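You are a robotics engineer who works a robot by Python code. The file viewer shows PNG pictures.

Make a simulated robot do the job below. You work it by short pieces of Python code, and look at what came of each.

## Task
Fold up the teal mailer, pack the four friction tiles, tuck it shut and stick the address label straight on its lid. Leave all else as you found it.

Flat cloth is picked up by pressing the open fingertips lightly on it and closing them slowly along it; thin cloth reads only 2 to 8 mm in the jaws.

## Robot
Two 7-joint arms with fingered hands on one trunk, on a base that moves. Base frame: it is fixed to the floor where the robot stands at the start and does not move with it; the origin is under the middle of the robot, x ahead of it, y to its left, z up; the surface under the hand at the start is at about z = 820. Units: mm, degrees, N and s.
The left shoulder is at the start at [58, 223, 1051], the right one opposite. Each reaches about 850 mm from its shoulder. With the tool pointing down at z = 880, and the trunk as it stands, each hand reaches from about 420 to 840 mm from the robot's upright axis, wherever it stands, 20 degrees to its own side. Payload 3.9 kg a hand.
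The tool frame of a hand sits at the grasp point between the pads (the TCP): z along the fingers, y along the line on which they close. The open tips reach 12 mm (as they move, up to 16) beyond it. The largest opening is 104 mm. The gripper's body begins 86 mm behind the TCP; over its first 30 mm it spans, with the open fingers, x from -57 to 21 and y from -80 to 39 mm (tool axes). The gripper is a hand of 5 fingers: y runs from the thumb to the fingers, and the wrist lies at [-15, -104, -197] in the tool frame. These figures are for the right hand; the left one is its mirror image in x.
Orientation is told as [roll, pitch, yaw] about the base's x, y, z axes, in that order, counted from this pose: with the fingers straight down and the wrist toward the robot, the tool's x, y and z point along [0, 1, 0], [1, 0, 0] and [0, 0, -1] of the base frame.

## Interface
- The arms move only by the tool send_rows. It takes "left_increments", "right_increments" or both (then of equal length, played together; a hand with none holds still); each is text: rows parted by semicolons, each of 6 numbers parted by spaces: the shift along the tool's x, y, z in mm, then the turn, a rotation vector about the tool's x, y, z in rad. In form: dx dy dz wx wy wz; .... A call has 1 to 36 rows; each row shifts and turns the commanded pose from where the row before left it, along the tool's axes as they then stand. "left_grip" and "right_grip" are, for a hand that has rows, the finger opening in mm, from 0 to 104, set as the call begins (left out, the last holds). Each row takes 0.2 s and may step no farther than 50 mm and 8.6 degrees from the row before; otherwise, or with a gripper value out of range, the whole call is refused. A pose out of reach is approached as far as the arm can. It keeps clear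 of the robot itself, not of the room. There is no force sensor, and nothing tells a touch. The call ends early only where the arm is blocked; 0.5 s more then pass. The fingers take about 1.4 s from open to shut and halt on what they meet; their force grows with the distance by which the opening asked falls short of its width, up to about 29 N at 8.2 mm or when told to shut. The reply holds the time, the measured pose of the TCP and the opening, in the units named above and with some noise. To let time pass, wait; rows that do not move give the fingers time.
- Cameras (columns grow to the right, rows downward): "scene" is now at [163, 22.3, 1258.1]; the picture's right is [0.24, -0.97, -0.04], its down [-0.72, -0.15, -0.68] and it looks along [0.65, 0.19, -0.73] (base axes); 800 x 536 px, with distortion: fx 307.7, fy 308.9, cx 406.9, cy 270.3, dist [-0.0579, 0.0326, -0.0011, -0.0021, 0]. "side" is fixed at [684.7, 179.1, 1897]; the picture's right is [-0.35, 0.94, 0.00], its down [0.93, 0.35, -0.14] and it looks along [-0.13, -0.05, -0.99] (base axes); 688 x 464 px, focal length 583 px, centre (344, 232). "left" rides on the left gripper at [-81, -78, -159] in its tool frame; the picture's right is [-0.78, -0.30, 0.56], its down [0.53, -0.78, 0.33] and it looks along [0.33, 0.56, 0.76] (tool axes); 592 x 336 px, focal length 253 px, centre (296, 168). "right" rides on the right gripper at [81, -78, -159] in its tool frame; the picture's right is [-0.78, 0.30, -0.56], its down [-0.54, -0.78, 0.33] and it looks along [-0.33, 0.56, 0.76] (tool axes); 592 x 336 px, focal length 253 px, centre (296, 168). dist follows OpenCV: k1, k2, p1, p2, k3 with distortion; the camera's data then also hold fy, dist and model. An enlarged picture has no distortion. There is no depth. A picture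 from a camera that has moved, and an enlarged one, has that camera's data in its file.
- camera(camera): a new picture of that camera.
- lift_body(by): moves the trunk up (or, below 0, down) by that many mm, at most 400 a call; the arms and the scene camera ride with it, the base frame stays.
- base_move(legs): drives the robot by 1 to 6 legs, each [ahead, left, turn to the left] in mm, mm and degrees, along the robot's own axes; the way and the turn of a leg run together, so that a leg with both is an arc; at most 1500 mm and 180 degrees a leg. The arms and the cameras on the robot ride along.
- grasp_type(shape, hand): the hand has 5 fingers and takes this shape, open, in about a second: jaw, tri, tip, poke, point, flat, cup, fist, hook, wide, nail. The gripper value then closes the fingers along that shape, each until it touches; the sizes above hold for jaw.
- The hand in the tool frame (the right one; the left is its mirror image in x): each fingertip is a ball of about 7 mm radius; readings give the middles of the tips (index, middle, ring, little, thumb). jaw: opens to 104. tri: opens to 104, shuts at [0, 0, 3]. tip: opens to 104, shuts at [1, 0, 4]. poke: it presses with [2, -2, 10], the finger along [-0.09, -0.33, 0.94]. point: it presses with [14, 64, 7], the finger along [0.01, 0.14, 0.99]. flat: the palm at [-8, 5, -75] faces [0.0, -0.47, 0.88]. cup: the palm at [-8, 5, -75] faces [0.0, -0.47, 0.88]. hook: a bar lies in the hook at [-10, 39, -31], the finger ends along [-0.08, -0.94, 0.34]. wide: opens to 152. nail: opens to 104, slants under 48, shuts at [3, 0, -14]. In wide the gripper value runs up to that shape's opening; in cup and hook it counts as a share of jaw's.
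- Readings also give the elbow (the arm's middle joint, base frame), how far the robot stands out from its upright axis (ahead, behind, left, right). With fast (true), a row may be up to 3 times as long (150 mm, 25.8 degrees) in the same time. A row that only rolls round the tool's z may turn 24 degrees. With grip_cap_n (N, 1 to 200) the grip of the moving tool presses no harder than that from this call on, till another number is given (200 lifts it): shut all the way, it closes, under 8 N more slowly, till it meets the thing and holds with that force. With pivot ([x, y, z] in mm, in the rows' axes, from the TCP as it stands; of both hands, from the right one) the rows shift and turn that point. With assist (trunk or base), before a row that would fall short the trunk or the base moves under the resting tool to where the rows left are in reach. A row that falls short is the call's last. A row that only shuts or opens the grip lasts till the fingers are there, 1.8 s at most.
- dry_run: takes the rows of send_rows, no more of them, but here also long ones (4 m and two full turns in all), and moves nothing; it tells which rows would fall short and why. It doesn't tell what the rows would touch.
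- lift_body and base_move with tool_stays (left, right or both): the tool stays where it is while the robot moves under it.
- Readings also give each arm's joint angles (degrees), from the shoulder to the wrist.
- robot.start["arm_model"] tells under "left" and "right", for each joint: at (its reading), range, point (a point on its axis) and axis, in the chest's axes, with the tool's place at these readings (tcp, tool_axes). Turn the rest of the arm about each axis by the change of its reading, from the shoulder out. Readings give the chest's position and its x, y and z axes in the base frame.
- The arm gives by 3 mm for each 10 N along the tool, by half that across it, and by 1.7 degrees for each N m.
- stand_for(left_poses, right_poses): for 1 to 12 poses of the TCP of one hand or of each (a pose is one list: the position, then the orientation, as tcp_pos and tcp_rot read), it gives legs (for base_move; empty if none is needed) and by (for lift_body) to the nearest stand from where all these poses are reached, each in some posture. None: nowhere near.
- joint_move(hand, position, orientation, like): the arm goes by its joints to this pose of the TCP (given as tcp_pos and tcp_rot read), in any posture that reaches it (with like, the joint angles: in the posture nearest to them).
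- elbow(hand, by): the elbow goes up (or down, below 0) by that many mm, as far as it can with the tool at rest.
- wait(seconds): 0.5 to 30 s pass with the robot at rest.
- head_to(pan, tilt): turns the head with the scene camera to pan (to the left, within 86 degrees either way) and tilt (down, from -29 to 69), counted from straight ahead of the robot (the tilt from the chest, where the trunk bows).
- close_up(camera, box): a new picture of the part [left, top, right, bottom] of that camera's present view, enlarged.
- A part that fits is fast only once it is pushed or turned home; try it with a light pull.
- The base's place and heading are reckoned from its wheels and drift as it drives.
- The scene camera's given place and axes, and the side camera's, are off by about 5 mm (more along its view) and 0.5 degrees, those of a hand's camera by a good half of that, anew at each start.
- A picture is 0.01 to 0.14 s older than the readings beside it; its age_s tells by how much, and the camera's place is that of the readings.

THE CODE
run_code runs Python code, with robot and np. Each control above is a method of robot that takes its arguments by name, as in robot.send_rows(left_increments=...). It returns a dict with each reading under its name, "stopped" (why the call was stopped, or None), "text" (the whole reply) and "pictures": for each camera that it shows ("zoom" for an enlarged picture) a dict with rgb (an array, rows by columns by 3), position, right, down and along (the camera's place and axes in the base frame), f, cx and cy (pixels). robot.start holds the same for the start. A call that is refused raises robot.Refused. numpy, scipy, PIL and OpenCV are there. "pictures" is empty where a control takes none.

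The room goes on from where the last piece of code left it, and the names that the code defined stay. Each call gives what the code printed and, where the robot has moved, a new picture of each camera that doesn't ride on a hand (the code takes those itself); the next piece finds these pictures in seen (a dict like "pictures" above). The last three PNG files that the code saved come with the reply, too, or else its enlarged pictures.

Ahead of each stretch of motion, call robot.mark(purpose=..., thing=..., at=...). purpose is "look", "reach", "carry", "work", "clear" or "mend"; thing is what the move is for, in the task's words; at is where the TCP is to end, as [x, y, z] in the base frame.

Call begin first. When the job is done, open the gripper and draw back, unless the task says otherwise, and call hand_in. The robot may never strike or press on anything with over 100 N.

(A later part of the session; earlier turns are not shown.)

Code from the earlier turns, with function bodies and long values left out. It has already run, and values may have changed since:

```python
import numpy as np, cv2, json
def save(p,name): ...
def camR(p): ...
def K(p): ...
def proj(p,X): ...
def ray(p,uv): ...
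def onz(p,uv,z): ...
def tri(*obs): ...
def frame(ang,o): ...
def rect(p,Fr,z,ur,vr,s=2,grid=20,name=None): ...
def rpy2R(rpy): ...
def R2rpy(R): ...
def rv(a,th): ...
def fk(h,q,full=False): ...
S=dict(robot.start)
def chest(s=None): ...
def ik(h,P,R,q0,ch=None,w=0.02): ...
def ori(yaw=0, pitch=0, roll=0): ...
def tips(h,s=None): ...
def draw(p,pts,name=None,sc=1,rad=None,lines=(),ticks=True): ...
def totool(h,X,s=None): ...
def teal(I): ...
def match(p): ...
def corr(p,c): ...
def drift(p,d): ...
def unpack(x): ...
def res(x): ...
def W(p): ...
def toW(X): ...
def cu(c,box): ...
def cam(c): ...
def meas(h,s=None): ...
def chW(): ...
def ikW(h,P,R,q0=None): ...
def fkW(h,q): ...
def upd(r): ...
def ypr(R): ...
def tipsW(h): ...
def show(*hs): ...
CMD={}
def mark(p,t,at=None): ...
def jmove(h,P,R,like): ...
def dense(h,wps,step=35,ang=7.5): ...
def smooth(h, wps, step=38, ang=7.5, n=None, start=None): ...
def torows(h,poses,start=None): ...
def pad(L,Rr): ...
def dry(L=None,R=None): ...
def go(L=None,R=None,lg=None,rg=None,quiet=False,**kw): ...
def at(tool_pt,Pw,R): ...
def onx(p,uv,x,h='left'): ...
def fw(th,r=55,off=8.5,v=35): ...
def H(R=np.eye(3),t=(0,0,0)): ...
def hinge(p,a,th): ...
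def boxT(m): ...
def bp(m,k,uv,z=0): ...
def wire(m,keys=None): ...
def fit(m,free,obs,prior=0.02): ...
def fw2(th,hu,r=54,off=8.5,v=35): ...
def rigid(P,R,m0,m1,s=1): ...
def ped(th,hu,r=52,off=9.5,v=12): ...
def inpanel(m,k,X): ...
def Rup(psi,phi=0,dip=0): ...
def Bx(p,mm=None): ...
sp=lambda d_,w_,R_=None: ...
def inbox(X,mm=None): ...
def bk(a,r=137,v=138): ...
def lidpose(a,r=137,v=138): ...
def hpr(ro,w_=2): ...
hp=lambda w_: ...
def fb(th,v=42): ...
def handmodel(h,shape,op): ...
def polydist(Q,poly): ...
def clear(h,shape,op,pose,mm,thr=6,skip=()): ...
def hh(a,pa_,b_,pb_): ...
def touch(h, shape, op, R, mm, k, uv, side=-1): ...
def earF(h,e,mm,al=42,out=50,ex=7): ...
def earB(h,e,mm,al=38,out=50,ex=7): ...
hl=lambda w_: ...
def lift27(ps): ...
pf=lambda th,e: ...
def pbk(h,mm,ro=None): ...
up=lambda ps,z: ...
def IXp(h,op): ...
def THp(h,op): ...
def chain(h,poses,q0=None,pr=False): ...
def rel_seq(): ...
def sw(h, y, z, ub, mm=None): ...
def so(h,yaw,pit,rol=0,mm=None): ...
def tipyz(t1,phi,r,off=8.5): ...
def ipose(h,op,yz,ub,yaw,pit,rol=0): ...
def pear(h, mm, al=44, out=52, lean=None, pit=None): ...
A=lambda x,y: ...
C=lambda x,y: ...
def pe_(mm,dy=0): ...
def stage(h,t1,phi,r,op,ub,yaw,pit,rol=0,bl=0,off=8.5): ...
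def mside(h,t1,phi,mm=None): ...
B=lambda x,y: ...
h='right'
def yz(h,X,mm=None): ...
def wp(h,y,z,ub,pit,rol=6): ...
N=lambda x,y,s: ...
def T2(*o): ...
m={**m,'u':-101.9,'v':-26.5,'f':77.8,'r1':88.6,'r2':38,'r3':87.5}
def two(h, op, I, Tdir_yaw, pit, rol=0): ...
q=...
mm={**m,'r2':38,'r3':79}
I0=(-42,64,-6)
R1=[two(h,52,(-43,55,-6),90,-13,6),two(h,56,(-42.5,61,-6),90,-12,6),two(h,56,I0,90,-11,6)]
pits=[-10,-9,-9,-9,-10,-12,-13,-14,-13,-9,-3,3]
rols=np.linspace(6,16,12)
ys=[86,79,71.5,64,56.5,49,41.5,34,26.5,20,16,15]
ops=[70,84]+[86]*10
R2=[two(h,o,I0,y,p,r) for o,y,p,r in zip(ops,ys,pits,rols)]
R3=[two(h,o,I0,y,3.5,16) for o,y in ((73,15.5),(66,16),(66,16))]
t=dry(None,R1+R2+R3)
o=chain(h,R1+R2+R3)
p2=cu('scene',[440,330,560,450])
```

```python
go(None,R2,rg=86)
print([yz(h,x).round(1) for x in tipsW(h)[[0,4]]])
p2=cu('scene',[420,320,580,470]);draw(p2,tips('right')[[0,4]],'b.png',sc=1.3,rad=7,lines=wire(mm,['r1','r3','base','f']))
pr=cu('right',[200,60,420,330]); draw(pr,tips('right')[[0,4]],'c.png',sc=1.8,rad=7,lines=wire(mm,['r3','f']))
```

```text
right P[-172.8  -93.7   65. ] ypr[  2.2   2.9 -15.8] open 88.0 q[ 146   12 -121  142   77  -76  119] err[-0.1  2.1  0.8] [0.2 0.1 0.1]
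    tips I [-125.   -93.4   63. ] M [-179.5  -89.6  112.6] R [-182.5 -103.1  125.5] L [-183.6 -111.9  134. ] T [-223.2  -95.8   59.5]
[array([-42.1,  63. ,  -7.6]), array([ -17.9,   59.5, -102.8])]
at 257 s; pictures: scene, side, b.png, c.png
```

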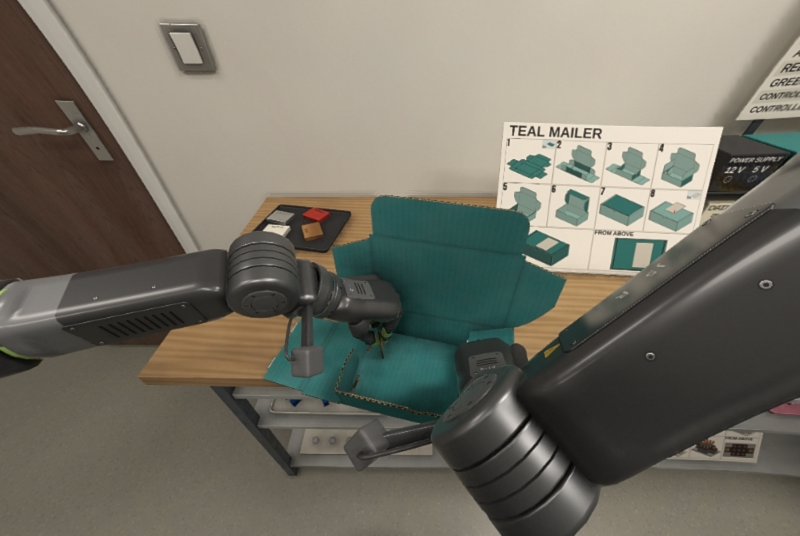

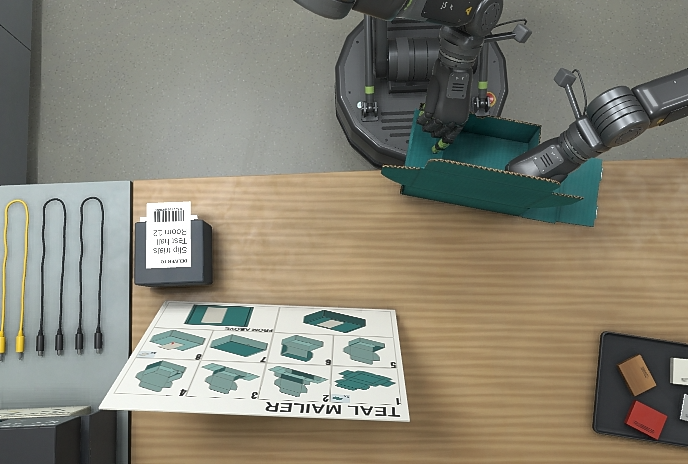

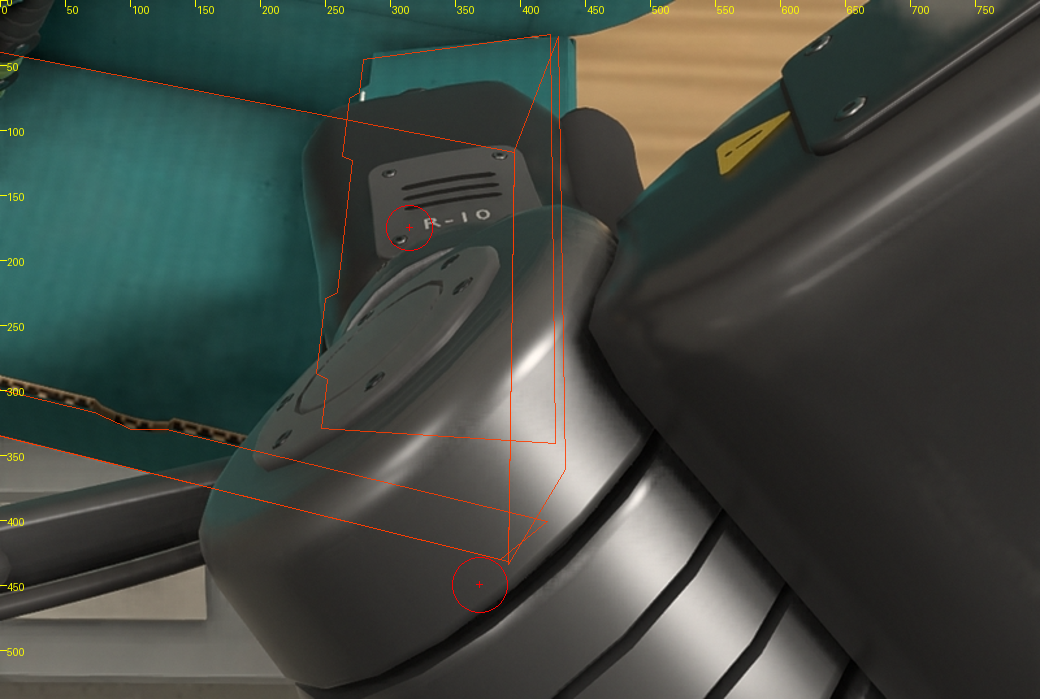

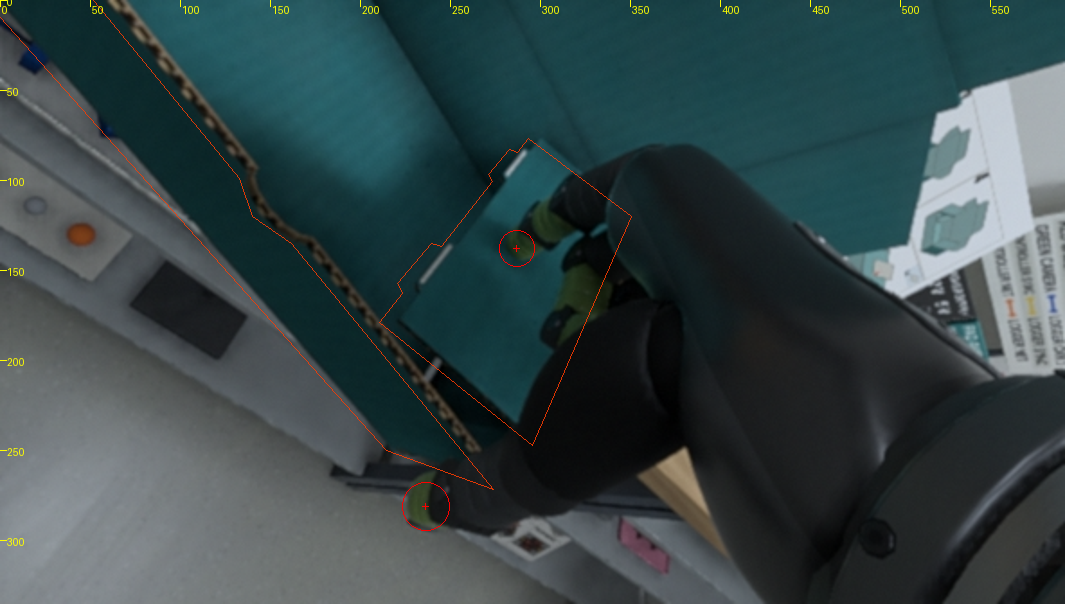

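```python
mark('work','teal mailer: push the front wall upright',R3[-1][0]); go(None,R3,rg=66); show('left')
print([yz(h,x).round(1) for x in tipsW(h)[[0,4]]])
mm={**mm,'f':88}
p1=cu('side',[385,95,615,245]);draw(p1,[],'a.png',sc=1.5,lines=wire(mm,['r1','r3','base','f','l3']))
p2=cu('scene',[250,320,470,450]);draw(p2,[],'b.png',sc=1.3,lines=wire(mm,['base','f','efl','l3']))
pr=cu('right',[200,60,420,330]); draw(pr,tips('right')[[0,4]],'c.png',sc=1.8,rad=7,lines=wire(mm,['r3','f']))
```

```text
right P[-161.7  -94.2   64. ] ypr[  3.3   3.6 -16.2] open 27.4 q[ 143   14 -120  141   74  -79  116] err[ 1.2  1.7 -0.5] [-0.2 -0.1  0.2]
    tips I [-150.6  -92.2   63.2] M [-170.2  -88.3  116.6] R [-172.4 -101.9  128.7] L [-172.6 -111.2  137. ] T [-176.7  -94.8   62.5]
left P[-57.4  48.   42.7] ypr[-66.7   5.3   7.5] open 0.0 q[ 98  45 -88 118  77 -50   8] err[-1.1  2.2  3.6] [-0.1 -0.1  0.1]
    tips I [-57.4  43.   38.7] M [-59.6  55.7 101. ] R [-47.2  64.7 110.7] L [-37.4  71.2 117.2] T [-59.6  54.9  39.1]
[array([-37.6,  63.2, -32.8]), array([-29.2,  62.5, -57.6])]
at 258 s; pictures: scene, side, a.png, b.png, c.png
```

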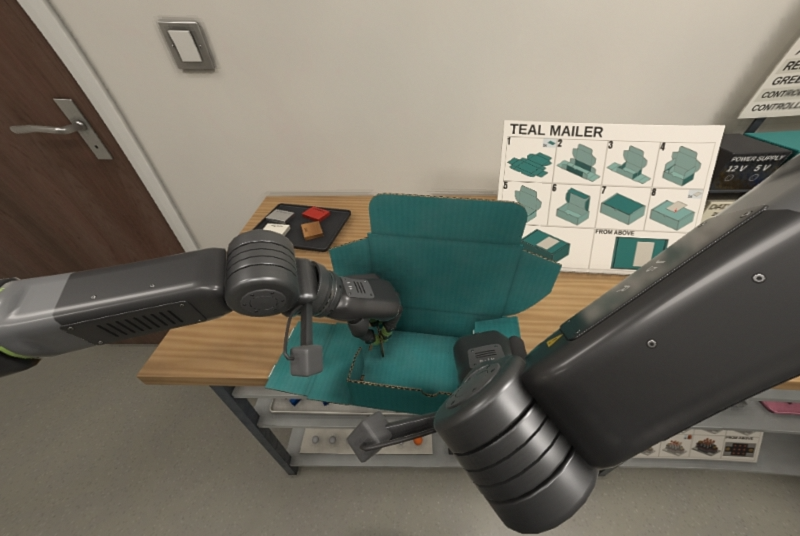

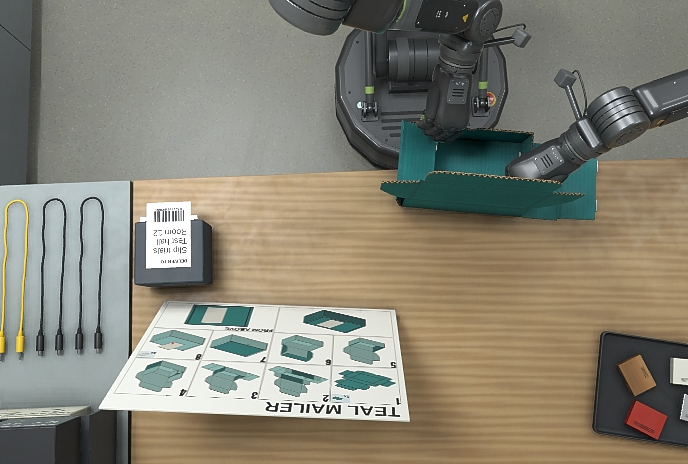

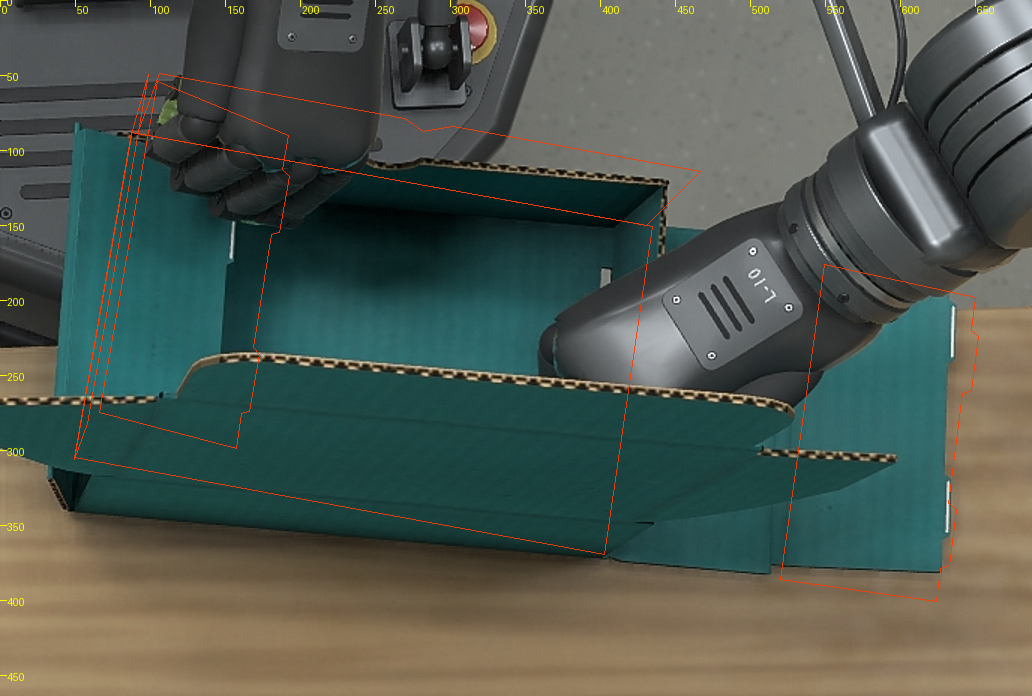

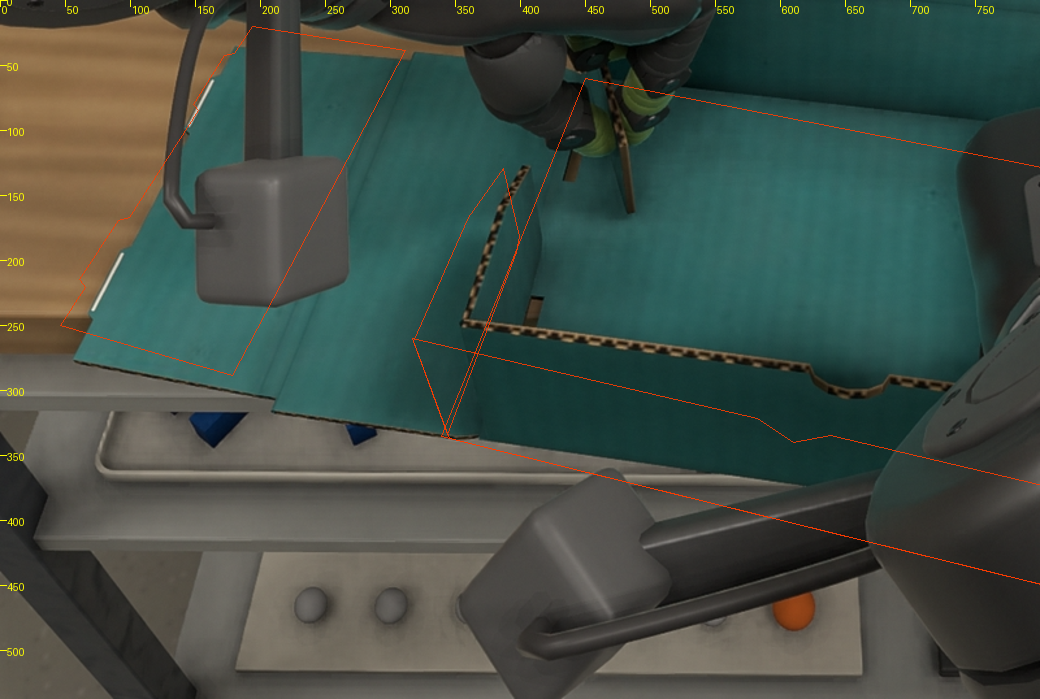

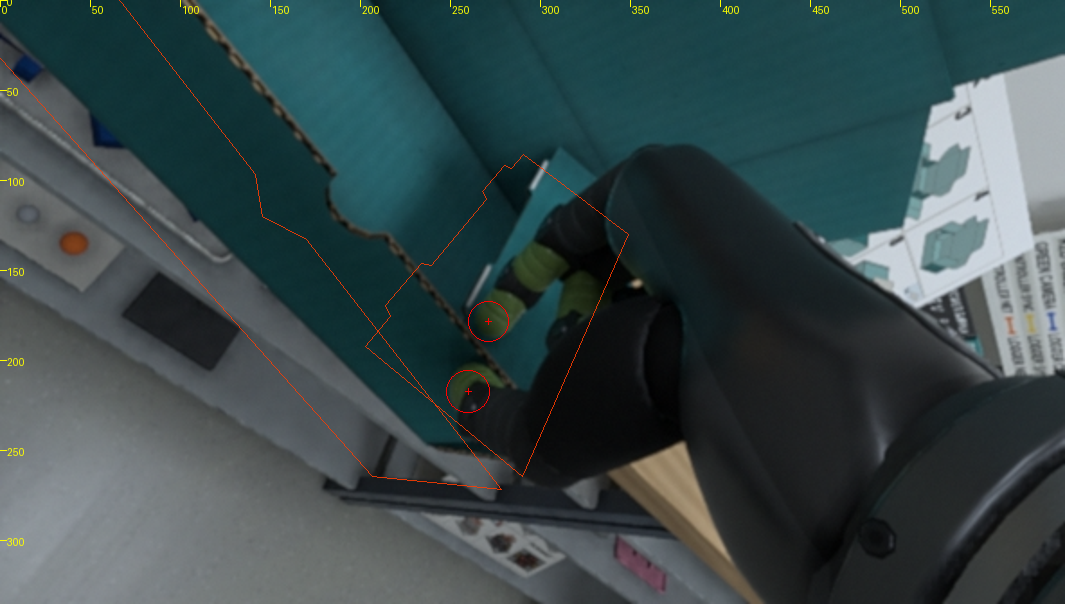

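```python
obs=[(p1,'r1',(73,-112.5),N(70,511,1.5)),(p1,'r1',(-73,-180.5),N(78,124,1.5)),(p1,'r1',(73,-180.5),N(52,470,1.5)),(p1,'l3',(66.5,251.5,1),N(940,572,1.5)),(p1,'l1',(73,180.5,1),N(770,573,1.5)),(p1,'f',(-139,110),N(665,182,1.5)),(p1,'wl',(252,160),N(896,459,1.5)),(p1,'r3',(-27,-253.5),N(230,260,1.5)),
(p2,'l3',(-66.5,251.5),N(74,360,1.3)),(p2,'l3',(66.5,251.5,1),N(237,46,1.3)),(p2,'l1',(-73,180.5),N(272,411,1.3)),(p2,'f',(-139,110),N(464,322,1.3)),(p2,'efl',(-121,178),N(526,167,1.3)),(p2,'ebl',(79,178),N(630,212,1.3)),(pr,'r3',(66.5,-251.5),N(561,148,1.8))]
mf=fit({**mm,'u':-92,'yaw':-6,'r1':75,'r2':50,'r3':70,'f':92},['u','v','yaw','f','lid','efl','ebl','r1','r2','r3'],obs,prior=0.01)
draw(p1,tips('right')[[0,4]],'a.png',sc=1.5,rad=7,lines=wire(mf,['r1','r3','base','f','l3','efr','ebr']))
draw(pr,tips('right')[[0,4]],'c.png',sc=1.8,rad=7,lines=wire(mf,['r3','f','r1']))
pl=cu('left',[220,0,520,200]); draw(pl,tips('right')[[0,4]],'b.png',sc=2,rad=7,lines=wire(mf,['r3','f','efr','ebr']))
print([yz(h,x,mf).round(1) for x in tipsW(h)[[0,4]]],inpanel(mf,'r3',tipsW(h)[0])); print(S['text'][:1500])
```

```text
{'u': -91.0, 'v': -34.3, 'yaw': -7.5, 'f': 92.4, 'lid': -2.5, 'efl': 88.9, 'ebl': 115.2, 'r1': 77.9, 'r2': 29.5, 'r3': 89.0} res [0.5 0.7 3.3 1.2 0.7 1.3 0.2 1.2 1.4 0.5 0.8 0.6 0.1 1.4 0.3]
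[array([-47.3,  63.2, -51.5]), array([-41.3,  62.5, -77. ])] [ -51.5 -246.7   -7.2]
clock: 5.6
left_tcp_pos: [245.6, 588.2, 1037.7]
left_tcp_rot: [-0.1, 0.0, 23.3]
left_opening: 103.9
left_shape: jaw
left_fingertips: [[-6.1, 57.8, 3.0], [10.7, 59.3, 3.1], [28.3, 59.6, -0.3], [42.8, 56.5, -19.3], [0.0, -59.1, 2.1]]
left_joint angles: [86.1, 54.1, -31.2, 121.9, 72.8, -115.2, 49.4]
left_elbow: [-10.3, 708.1, 1018.4]
right_tcp_pos: [449.9, 265.5, 1026.9]
right_tcp_rot: [-0.2, 0.0, 23.3]
right_opening: 103.6
right_shape: jaw
right_fingertips: [[5.9, 57.5, 3.0], [-11.3, 59.0, 4.2], [-28.1, 58.6, 0.4], [-43.0, 56.3, -19.2], [-0.2, -58.5, 2.2]]
right_joint angles: [99.4, 30.0, -55.6, 109.9, -117.1, 111.5, -115.2]
right_elbow: [411.5, -38.4, 1060.9]
trunk travel left (down, up): [-175.0, 216.0]
robot x, y, heading: [-57.3, 164.7, 23.5]
stands out: [580.0, 424.0, 563.0, 447.0]
chest position: [-36.9, 172.4, 1057.2]
chest axes: [[0.9056, 0.3893, -0.1685], [-0.3951, 0.9187, -0.0008], [0.1545, 0.0673, 0.9857]]
head pan, tilt: [0.2, 32.0]
at 258 s; pictures: a.png, c.png, b.png
```

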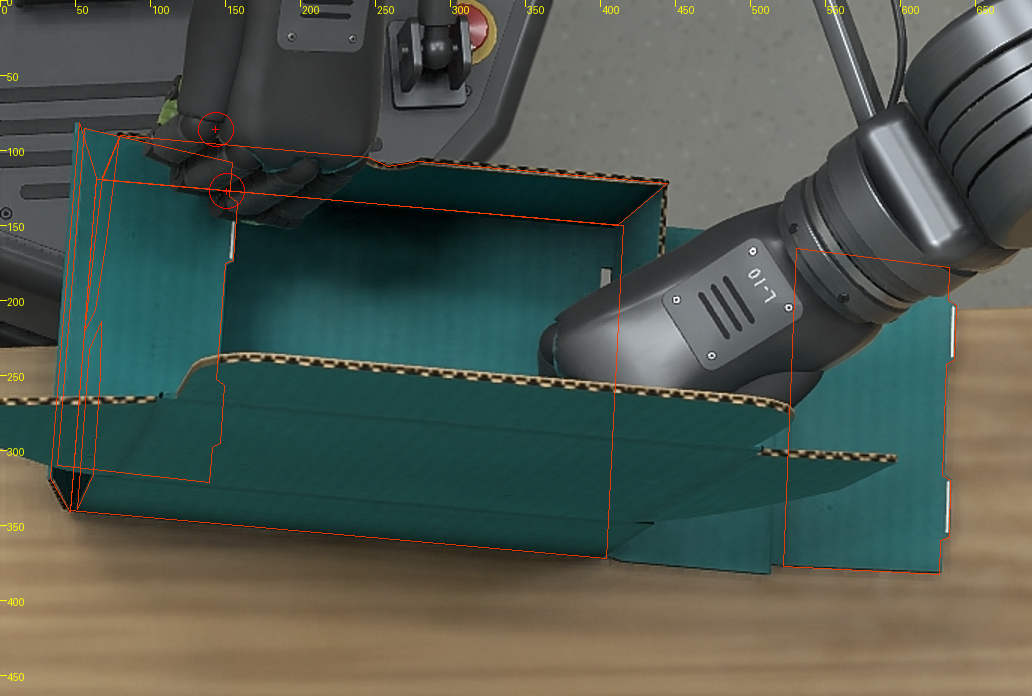

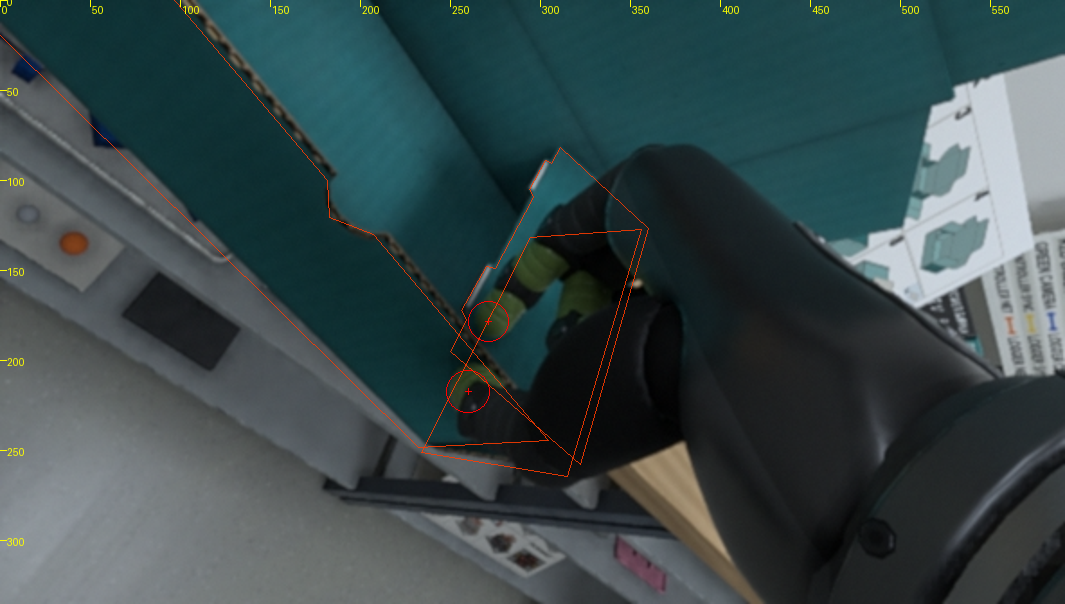

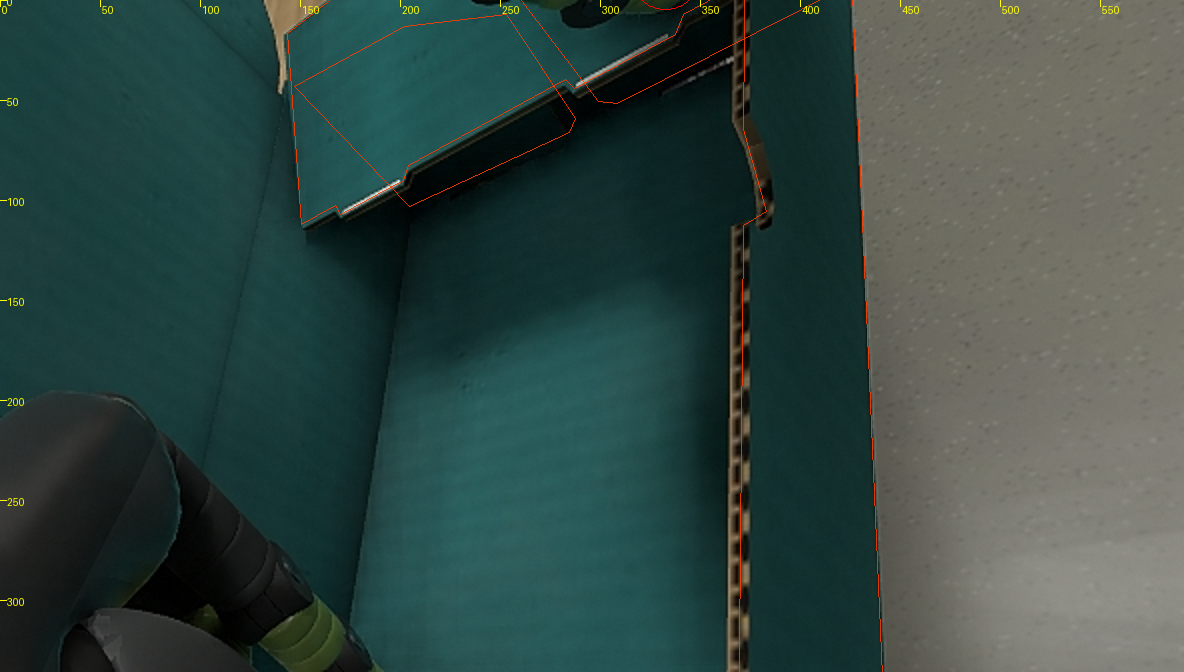

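```python
m={**mf}
r=robot.camera(camera='right'); print([k for k in r.keys()]); print({k:r[k] for k in r if k.startswith('right') or k=='clock'})
print(S['right_fingertips'],S['right_opening'])
```

```text
['stopped', 'text', 'taken', 'pictures']
{}
[[1.7, 11.2, 1.1], [-8.7, -4.8, -52.7], [-25.0, -7.0, -60.7], [-36.2, -7.2, -66.1], [0.4, -15.0, 0.5]] 27.4
at 258 s; pictures: none, as the robot has not moved
```

```python
pr=cu('right',[250,120,350,270]); draw(pr,tips('right')[[0,4]],'c.png',sc=1.8,rad=7,lines=wire(m,['r3','f']))
pl=cu('left',[300,0,460,90]); draw(pl,tips('right')[[0,4]],'b.png',sc=2,rad=7)
p1=cu('side',[385,95,475,225]);draw(p1,tips('right')[[0,4]],'a.png',sc=1.5,rad=7,lines=wire(m,['r1','r3','f']))
```

```text
at 258 s; pictures: c.png, b.png, a.png
```

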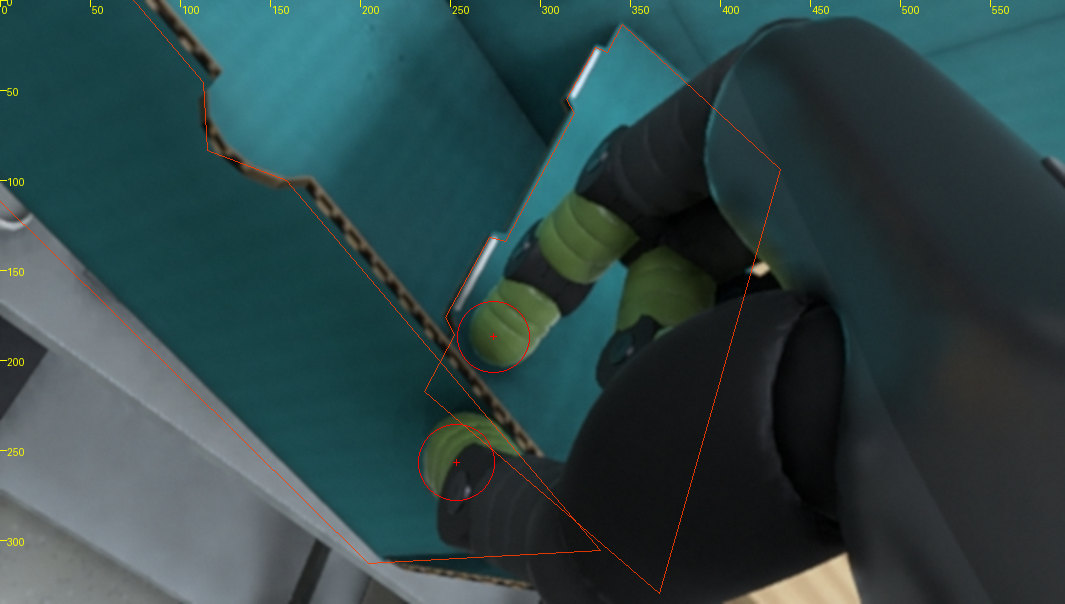

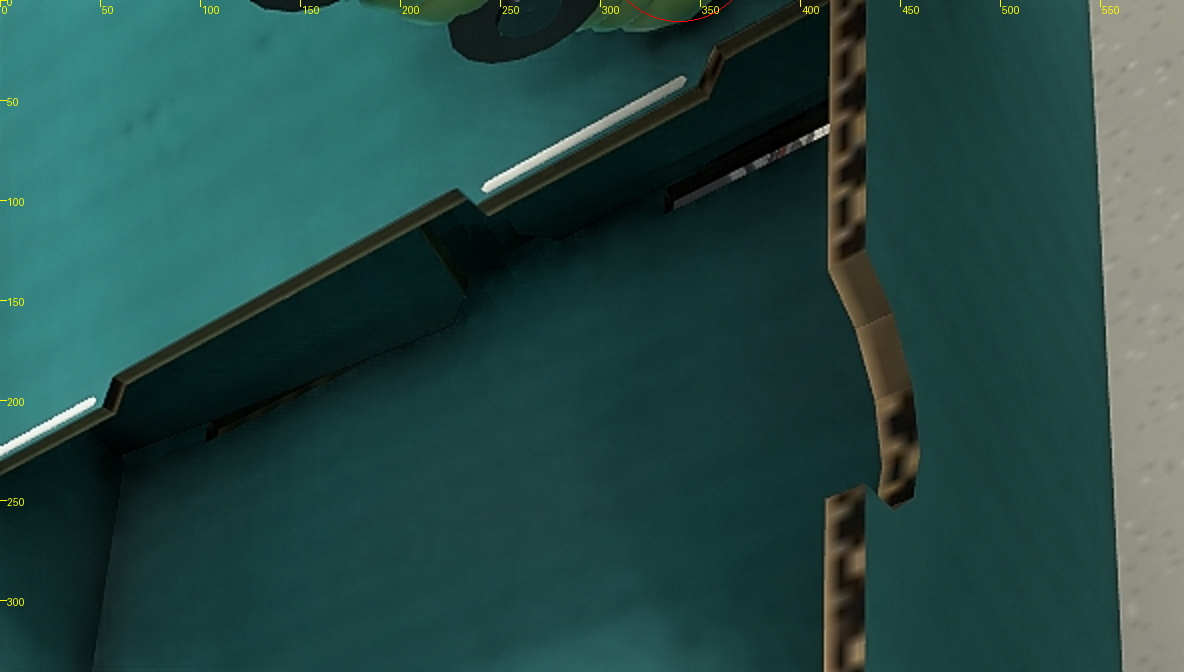

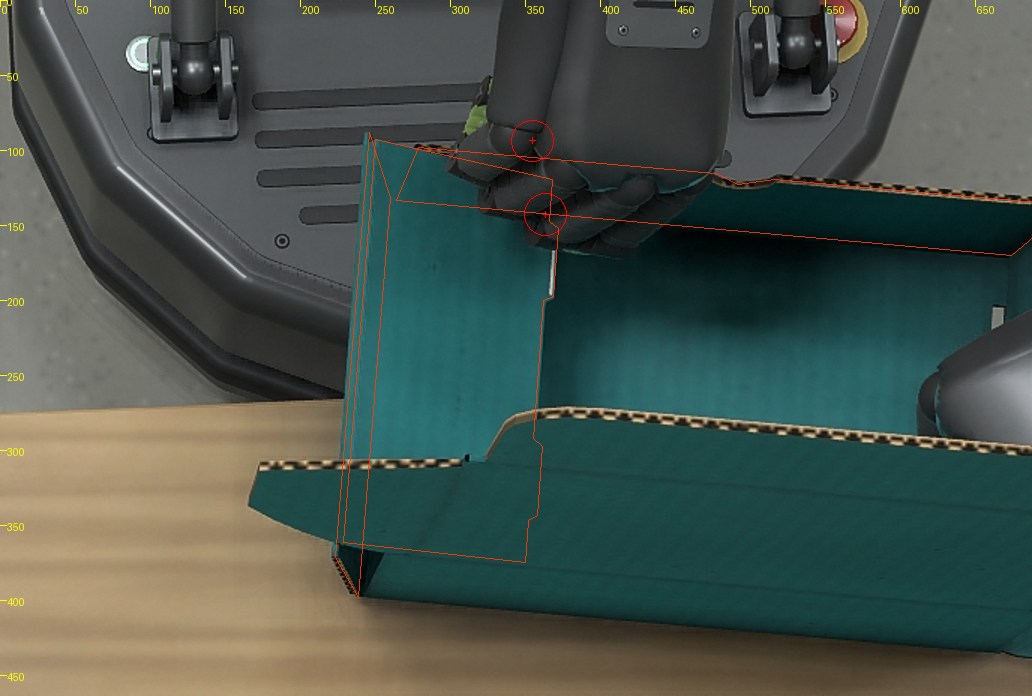

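```python
def bsh(ps,dy=0,dz=0,du=0,h='right'):
    s=1 if h=='left' else -1; return (ps[0]+rv([0,0,1],m['yaw'])@np.array([du,s*dy,dz]),ps[1])
PL=CMD['left']; PR=CMD['right']
L=[up(PL,-2),up(PL,-3.5)]; R=[bsh(PR,-1,-1,-2),bsh(PR,-2,-2,-4)]
mark('mend','teal mailer: draw the right outer wall back upright',R[-1][0]); go(L,R)
print([yz(h,x).round(1) for x in tipsW(h)[[0,4]]],S['right_fingertips'])
pr=cu('right',[250,120,350,270]); draw(pr,tips('right')[[0,4]],'c.png',sc=1.5,rad=7,lines=wire(m,['r3','f']))
p1=cu('side',[385,95,615,245]);draw(p1,[],'a.png',sc=1.5,lines=wire(m,['r1','r3','f','l3']))
```

```text
left P[-57.2  47.6  42.2] ypr[-66.7   5.4   7.6] open 0.0 q[ 98  45 -88 118  76 -50   8] err[-0.9  1.8  6.6] [-0.2 -0.3  0.2]
    tips I [-57.3  42.6  38.2] M [-59.5  55.3 100.4] R [-47.2  64.4 110.2] L [-37.4  70.9 116.7] T [-59.4  54.5  38.6]
right P[-166.5  -94.2   62.9] ypr[  3.3   3.6 -16.2] open 68.6 q[ 143   13 -119  141   74  -80  118] err[ 0.1 -0.9  0.4] [-0.2 -0.1  0.2]
    tips I [-124.1  -93.2   62.1] M [-173.9  -89.6  109.7] R [-176.9 -103.7  121.9] L [-177.9 -112.3  132. ] T [-207.5  -97.6   57.7]
[array([-49.8,  62.1, -25.1]), array([ -34.6,   57.7, -107.2])] [[-0.4, 42.3, 3.7], [-8.3, -4.1, -46.7], [-25.1, -7.2, -54.7], [-36.1, -8.0, -62.1], [-0.2, -41.3, 2.8]]
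at 260 s; pictures: scene, side, c.png, a.png
```

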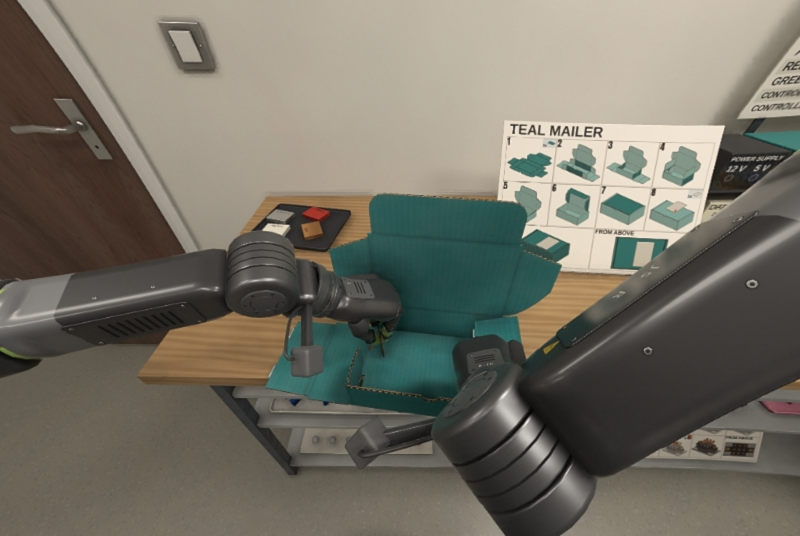

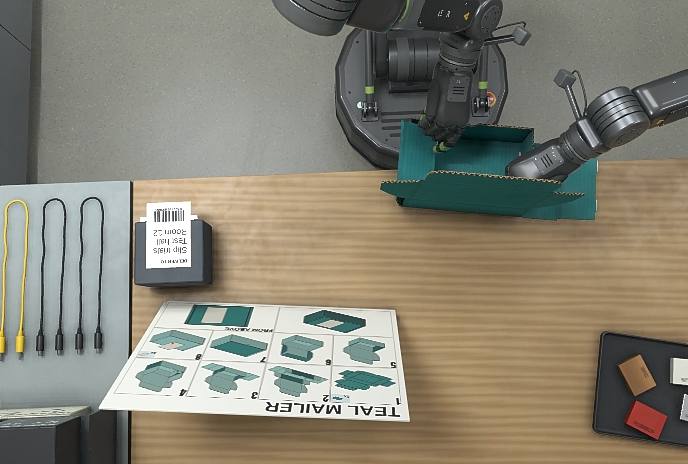

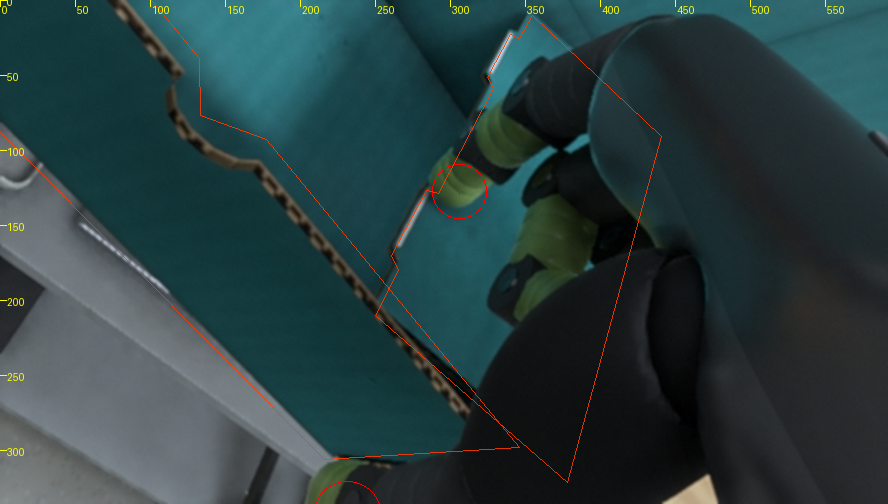

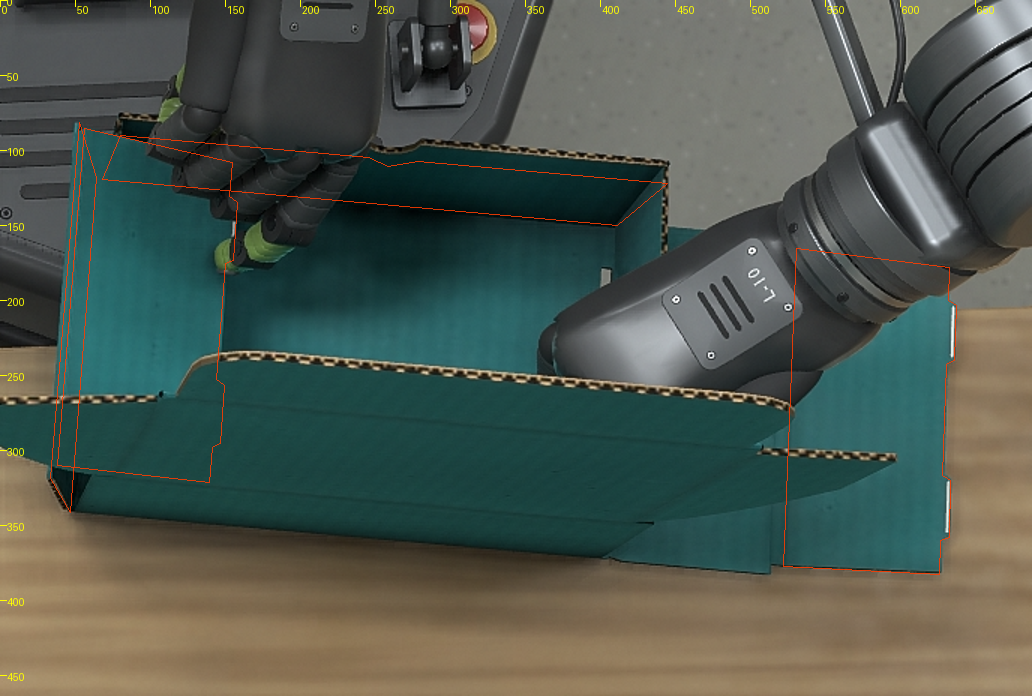

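```python
m['f']=85.4
Ic=yz(h,CMD[h][0]+CMD[h][1]@IXp(h,68)); print(Ic)
ys=[14,19,25.5,33,41,49,57,65,73,80.5,86.5,90]; pits=[-2.5,-8,-12.5,-15,-16,-16,-16,-15,-13,-10,-6,-2]; rols=np.linspace(15,6,12)
R=[two(h,68,(Ic[0]+min(i+1,4)*0.9,Ic[1]-0.3,Ic[2]),y,p,r) for i,(y,p,r) in enumerate(zip(ys,pits,rols))]
for a in R: print('T',yz(h,a[0]+a[1]@THp(h,68)).round(),clear(h,'tip',68,a,m))
t=dry(None,R); print(t[:100]); assert t.startswith('every')
mark('mend','teal mailer: thumb back to the right outer wall',R[-1][0]); go(None,R)
print([yz(h,x).round(1) for x in tipsW(h)[[0,4]]])
p2=cu('scene',[430,320,570,450]);draw(p2,tips('right')[[0,4]],'b.png',sc=1.3,rad=7,lines=wire(m,['r1','r3','base','f']))
pr=cu('right',[200,80,400,300]); draw(pr,tips('right')[[0,4]],'c.png',sc=1.8,rad=7,lines=wire(m,['r3','f','r1']))
```

```text
[-51.4  62.1 -27.5]
T [ -30.   66. -107.] r3:I-1
T [ -23.   74. -104.] r3:I-1
T [-14.  80. -99.] r3:I-2
T [ -4.  84. -93.] r3:I-2
T [  4.  85. -86.] r3:I-2
T [ 12.  85. -79.] r2:T6 r3:I-2
T [ 18.  85. -70.] r2:T4 r3:I-2
T [ 24.  84. -60.] r3:I-2
T [ 29.  81. -50.] r3:I-2
T [ 32.  77. -40.] r3:I-2
T [ 34.  71. -32.] r3:I-2
T [ 34.  65. -27.] r3:I-2
every row is in reach
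right fingertips at the last pose, as now bent (base frame): [[348.0, 239.0, 8
right P[-132.  -135.    66.9] ypr[82.3 -1.9 -6. ] open 70.1 q[ 126   58 -114  127  108  -46  -22] err[-0.4 -0.2  0.8] [ 0.1 -0.  -0.2]
    tips I [-125.7  -94.4   61.8] M [-129.  -137.9  114.3] R [-113.7 -142.8  124.1] L [-104.9 -145.4  132.4] T [-137.1 -176.    65.5]
[array([-48.4,  61.8, -26.6]), array([ 34. ,  65.5, -27.2])]
at 264 s; pictures: scene, side, b.png, c.png
```

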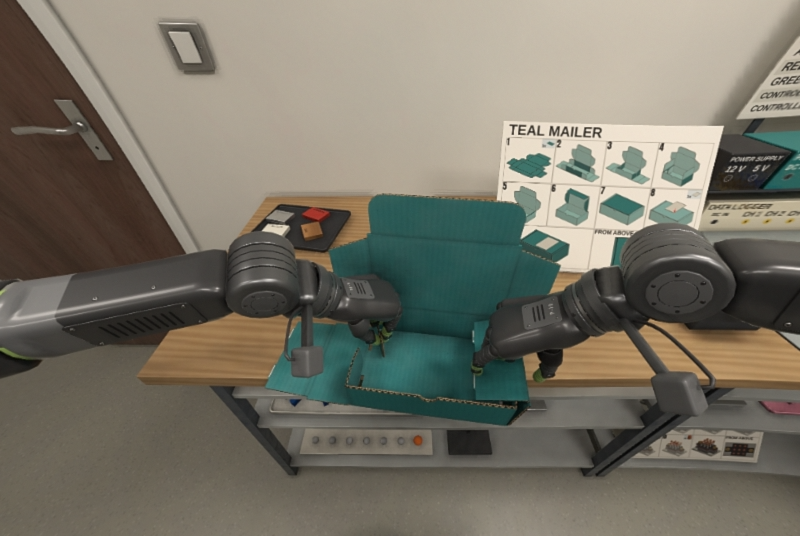

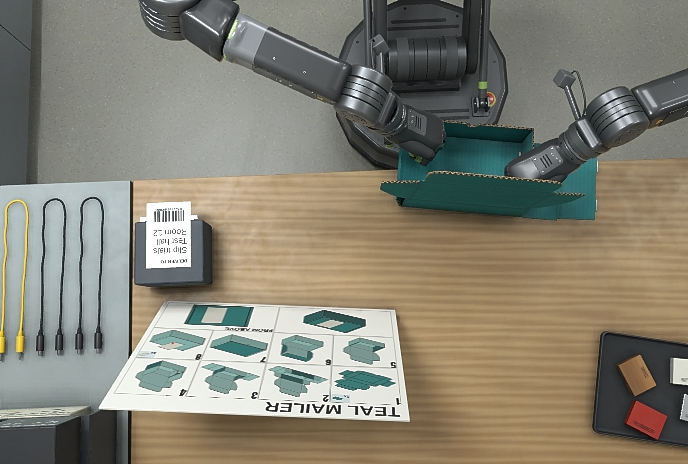

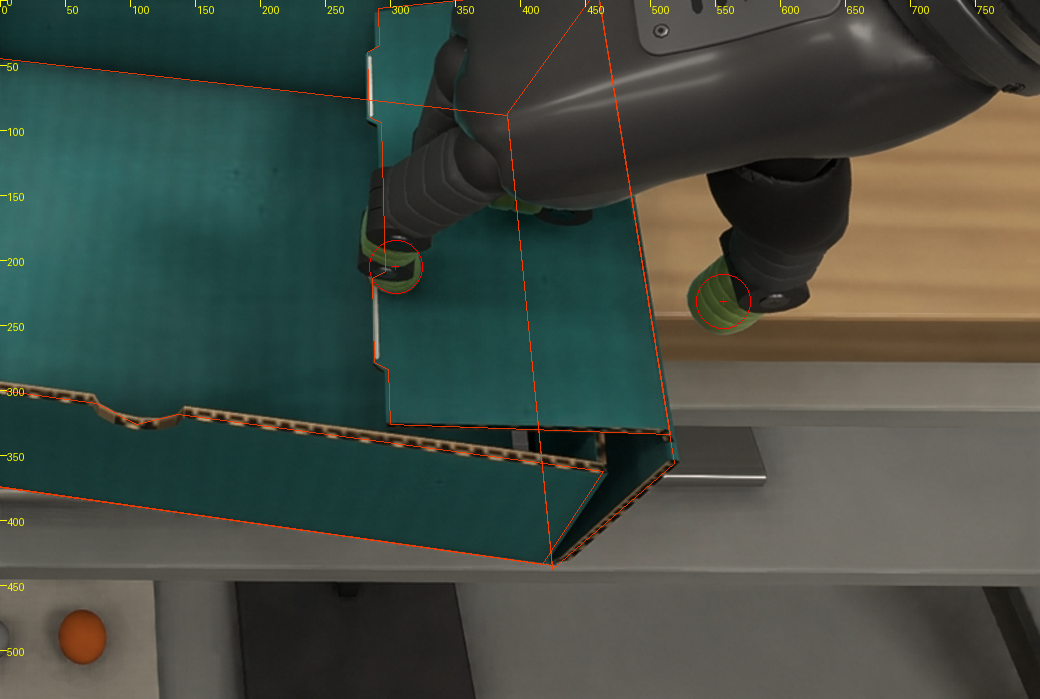

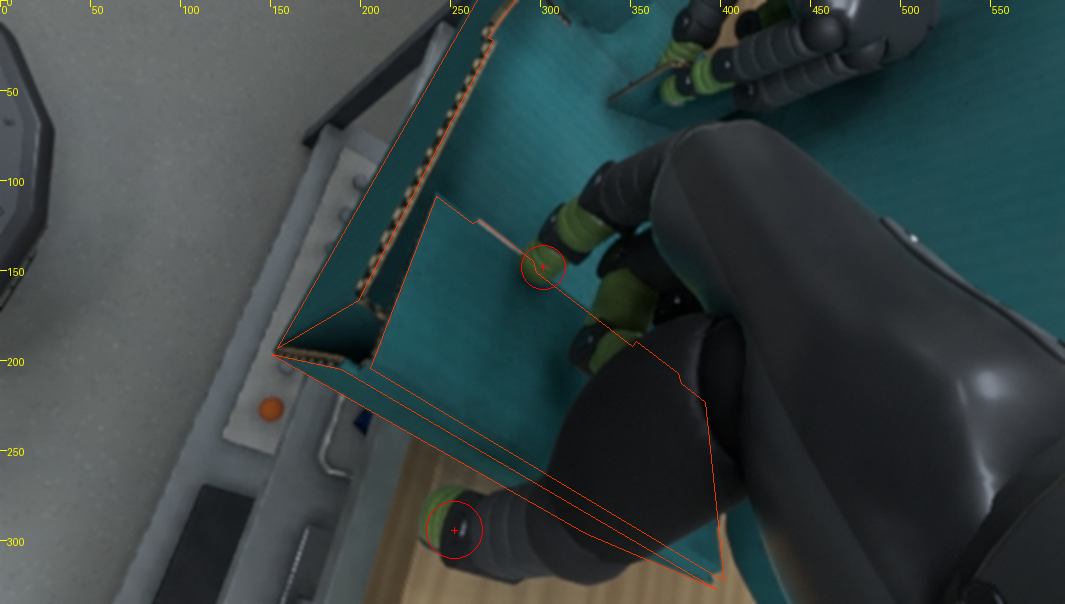

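```python
R=[two(h,68,(-48,63,-26),90,2,6),two(h,58,(-46.5,63.5,-26),90,5,6),two(h,48,(-46,63.5,-25),90,7,6),two(h,44,(-46,63,-25),90,7,6)]
for a,o in zip(R,(68,58,48,44)): print('tcp',yz(h,a[0]).round(),'T',yz(h,a[0]+a[1]@THp(h,o)).round())
mark('work','teal mailer: right outer wall upright against the ears',R[-1][0]); go(None,R,rg=44,grip_cap_n=8); show('left')
print([yz(h,x).round(1) for x in tipsW(h)[[0,4]]])
mm={**m,'r1':90,'r2':40,'r3':78}
p2=cu('scene',[430,320,570,450]);draw(p2,tips('right')[[0,4]],'b.png',sc=1.3,rad=7,lines=wire(mm,['r1','r3','base','f']))
pr=cu('right',[200,80,400,300]); draw(pr,tips('right')[[0,4]],'c.png',sc=1.8,rad=7,lines=wire(mm,['r3','f','r1']))
```

```text
tcp [ -8.  64. -26.] T [ 34.  61. -25.]
tcp [-11.  63. -26.] T [ 25.  58. -25.]
tcp [-15.  63. -25.] T [ 16.  56. -25.]
tcp [-17.  63. -25.] T [ 12.  56. -25.]
right P[-128.3 -126.4   63.3] ypr[82.4  6.7 -5.8] open 42.7 q[ 121   62 -112  127  110  -40  -28] err[-0.2 -0.9  0.7] [-0.3  0.2 -0.1]
    tips I [-125.  -103.    61.8] M [-127.  -136.2  114.1] R [-110.9 -143.1  123.3] L [-101.6 -145.3  131. ] T [-131.7 -159.    55.7]
left P[-56.3  46.8  42.8] ypr[-66.6   5.4   7.6] open 0.0 q[ 98  45 -88 118  76 -50   8] err[0.  1.  7.2] [-0.2 -0.3  0.3]
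    tips I [-56.3  41.7  38.8] M [-58.6  54.5 101. ] R [-46.3  63.6 110.8] L [-36.5  70.1 117.3] T [-58.5  53.6  39.2]
[array([-40. ,  61.8, -24.8]), array([ 16.5,  55.7, -24. ])]
at 265 s; pictures: scene, side, b.png, c.png
```

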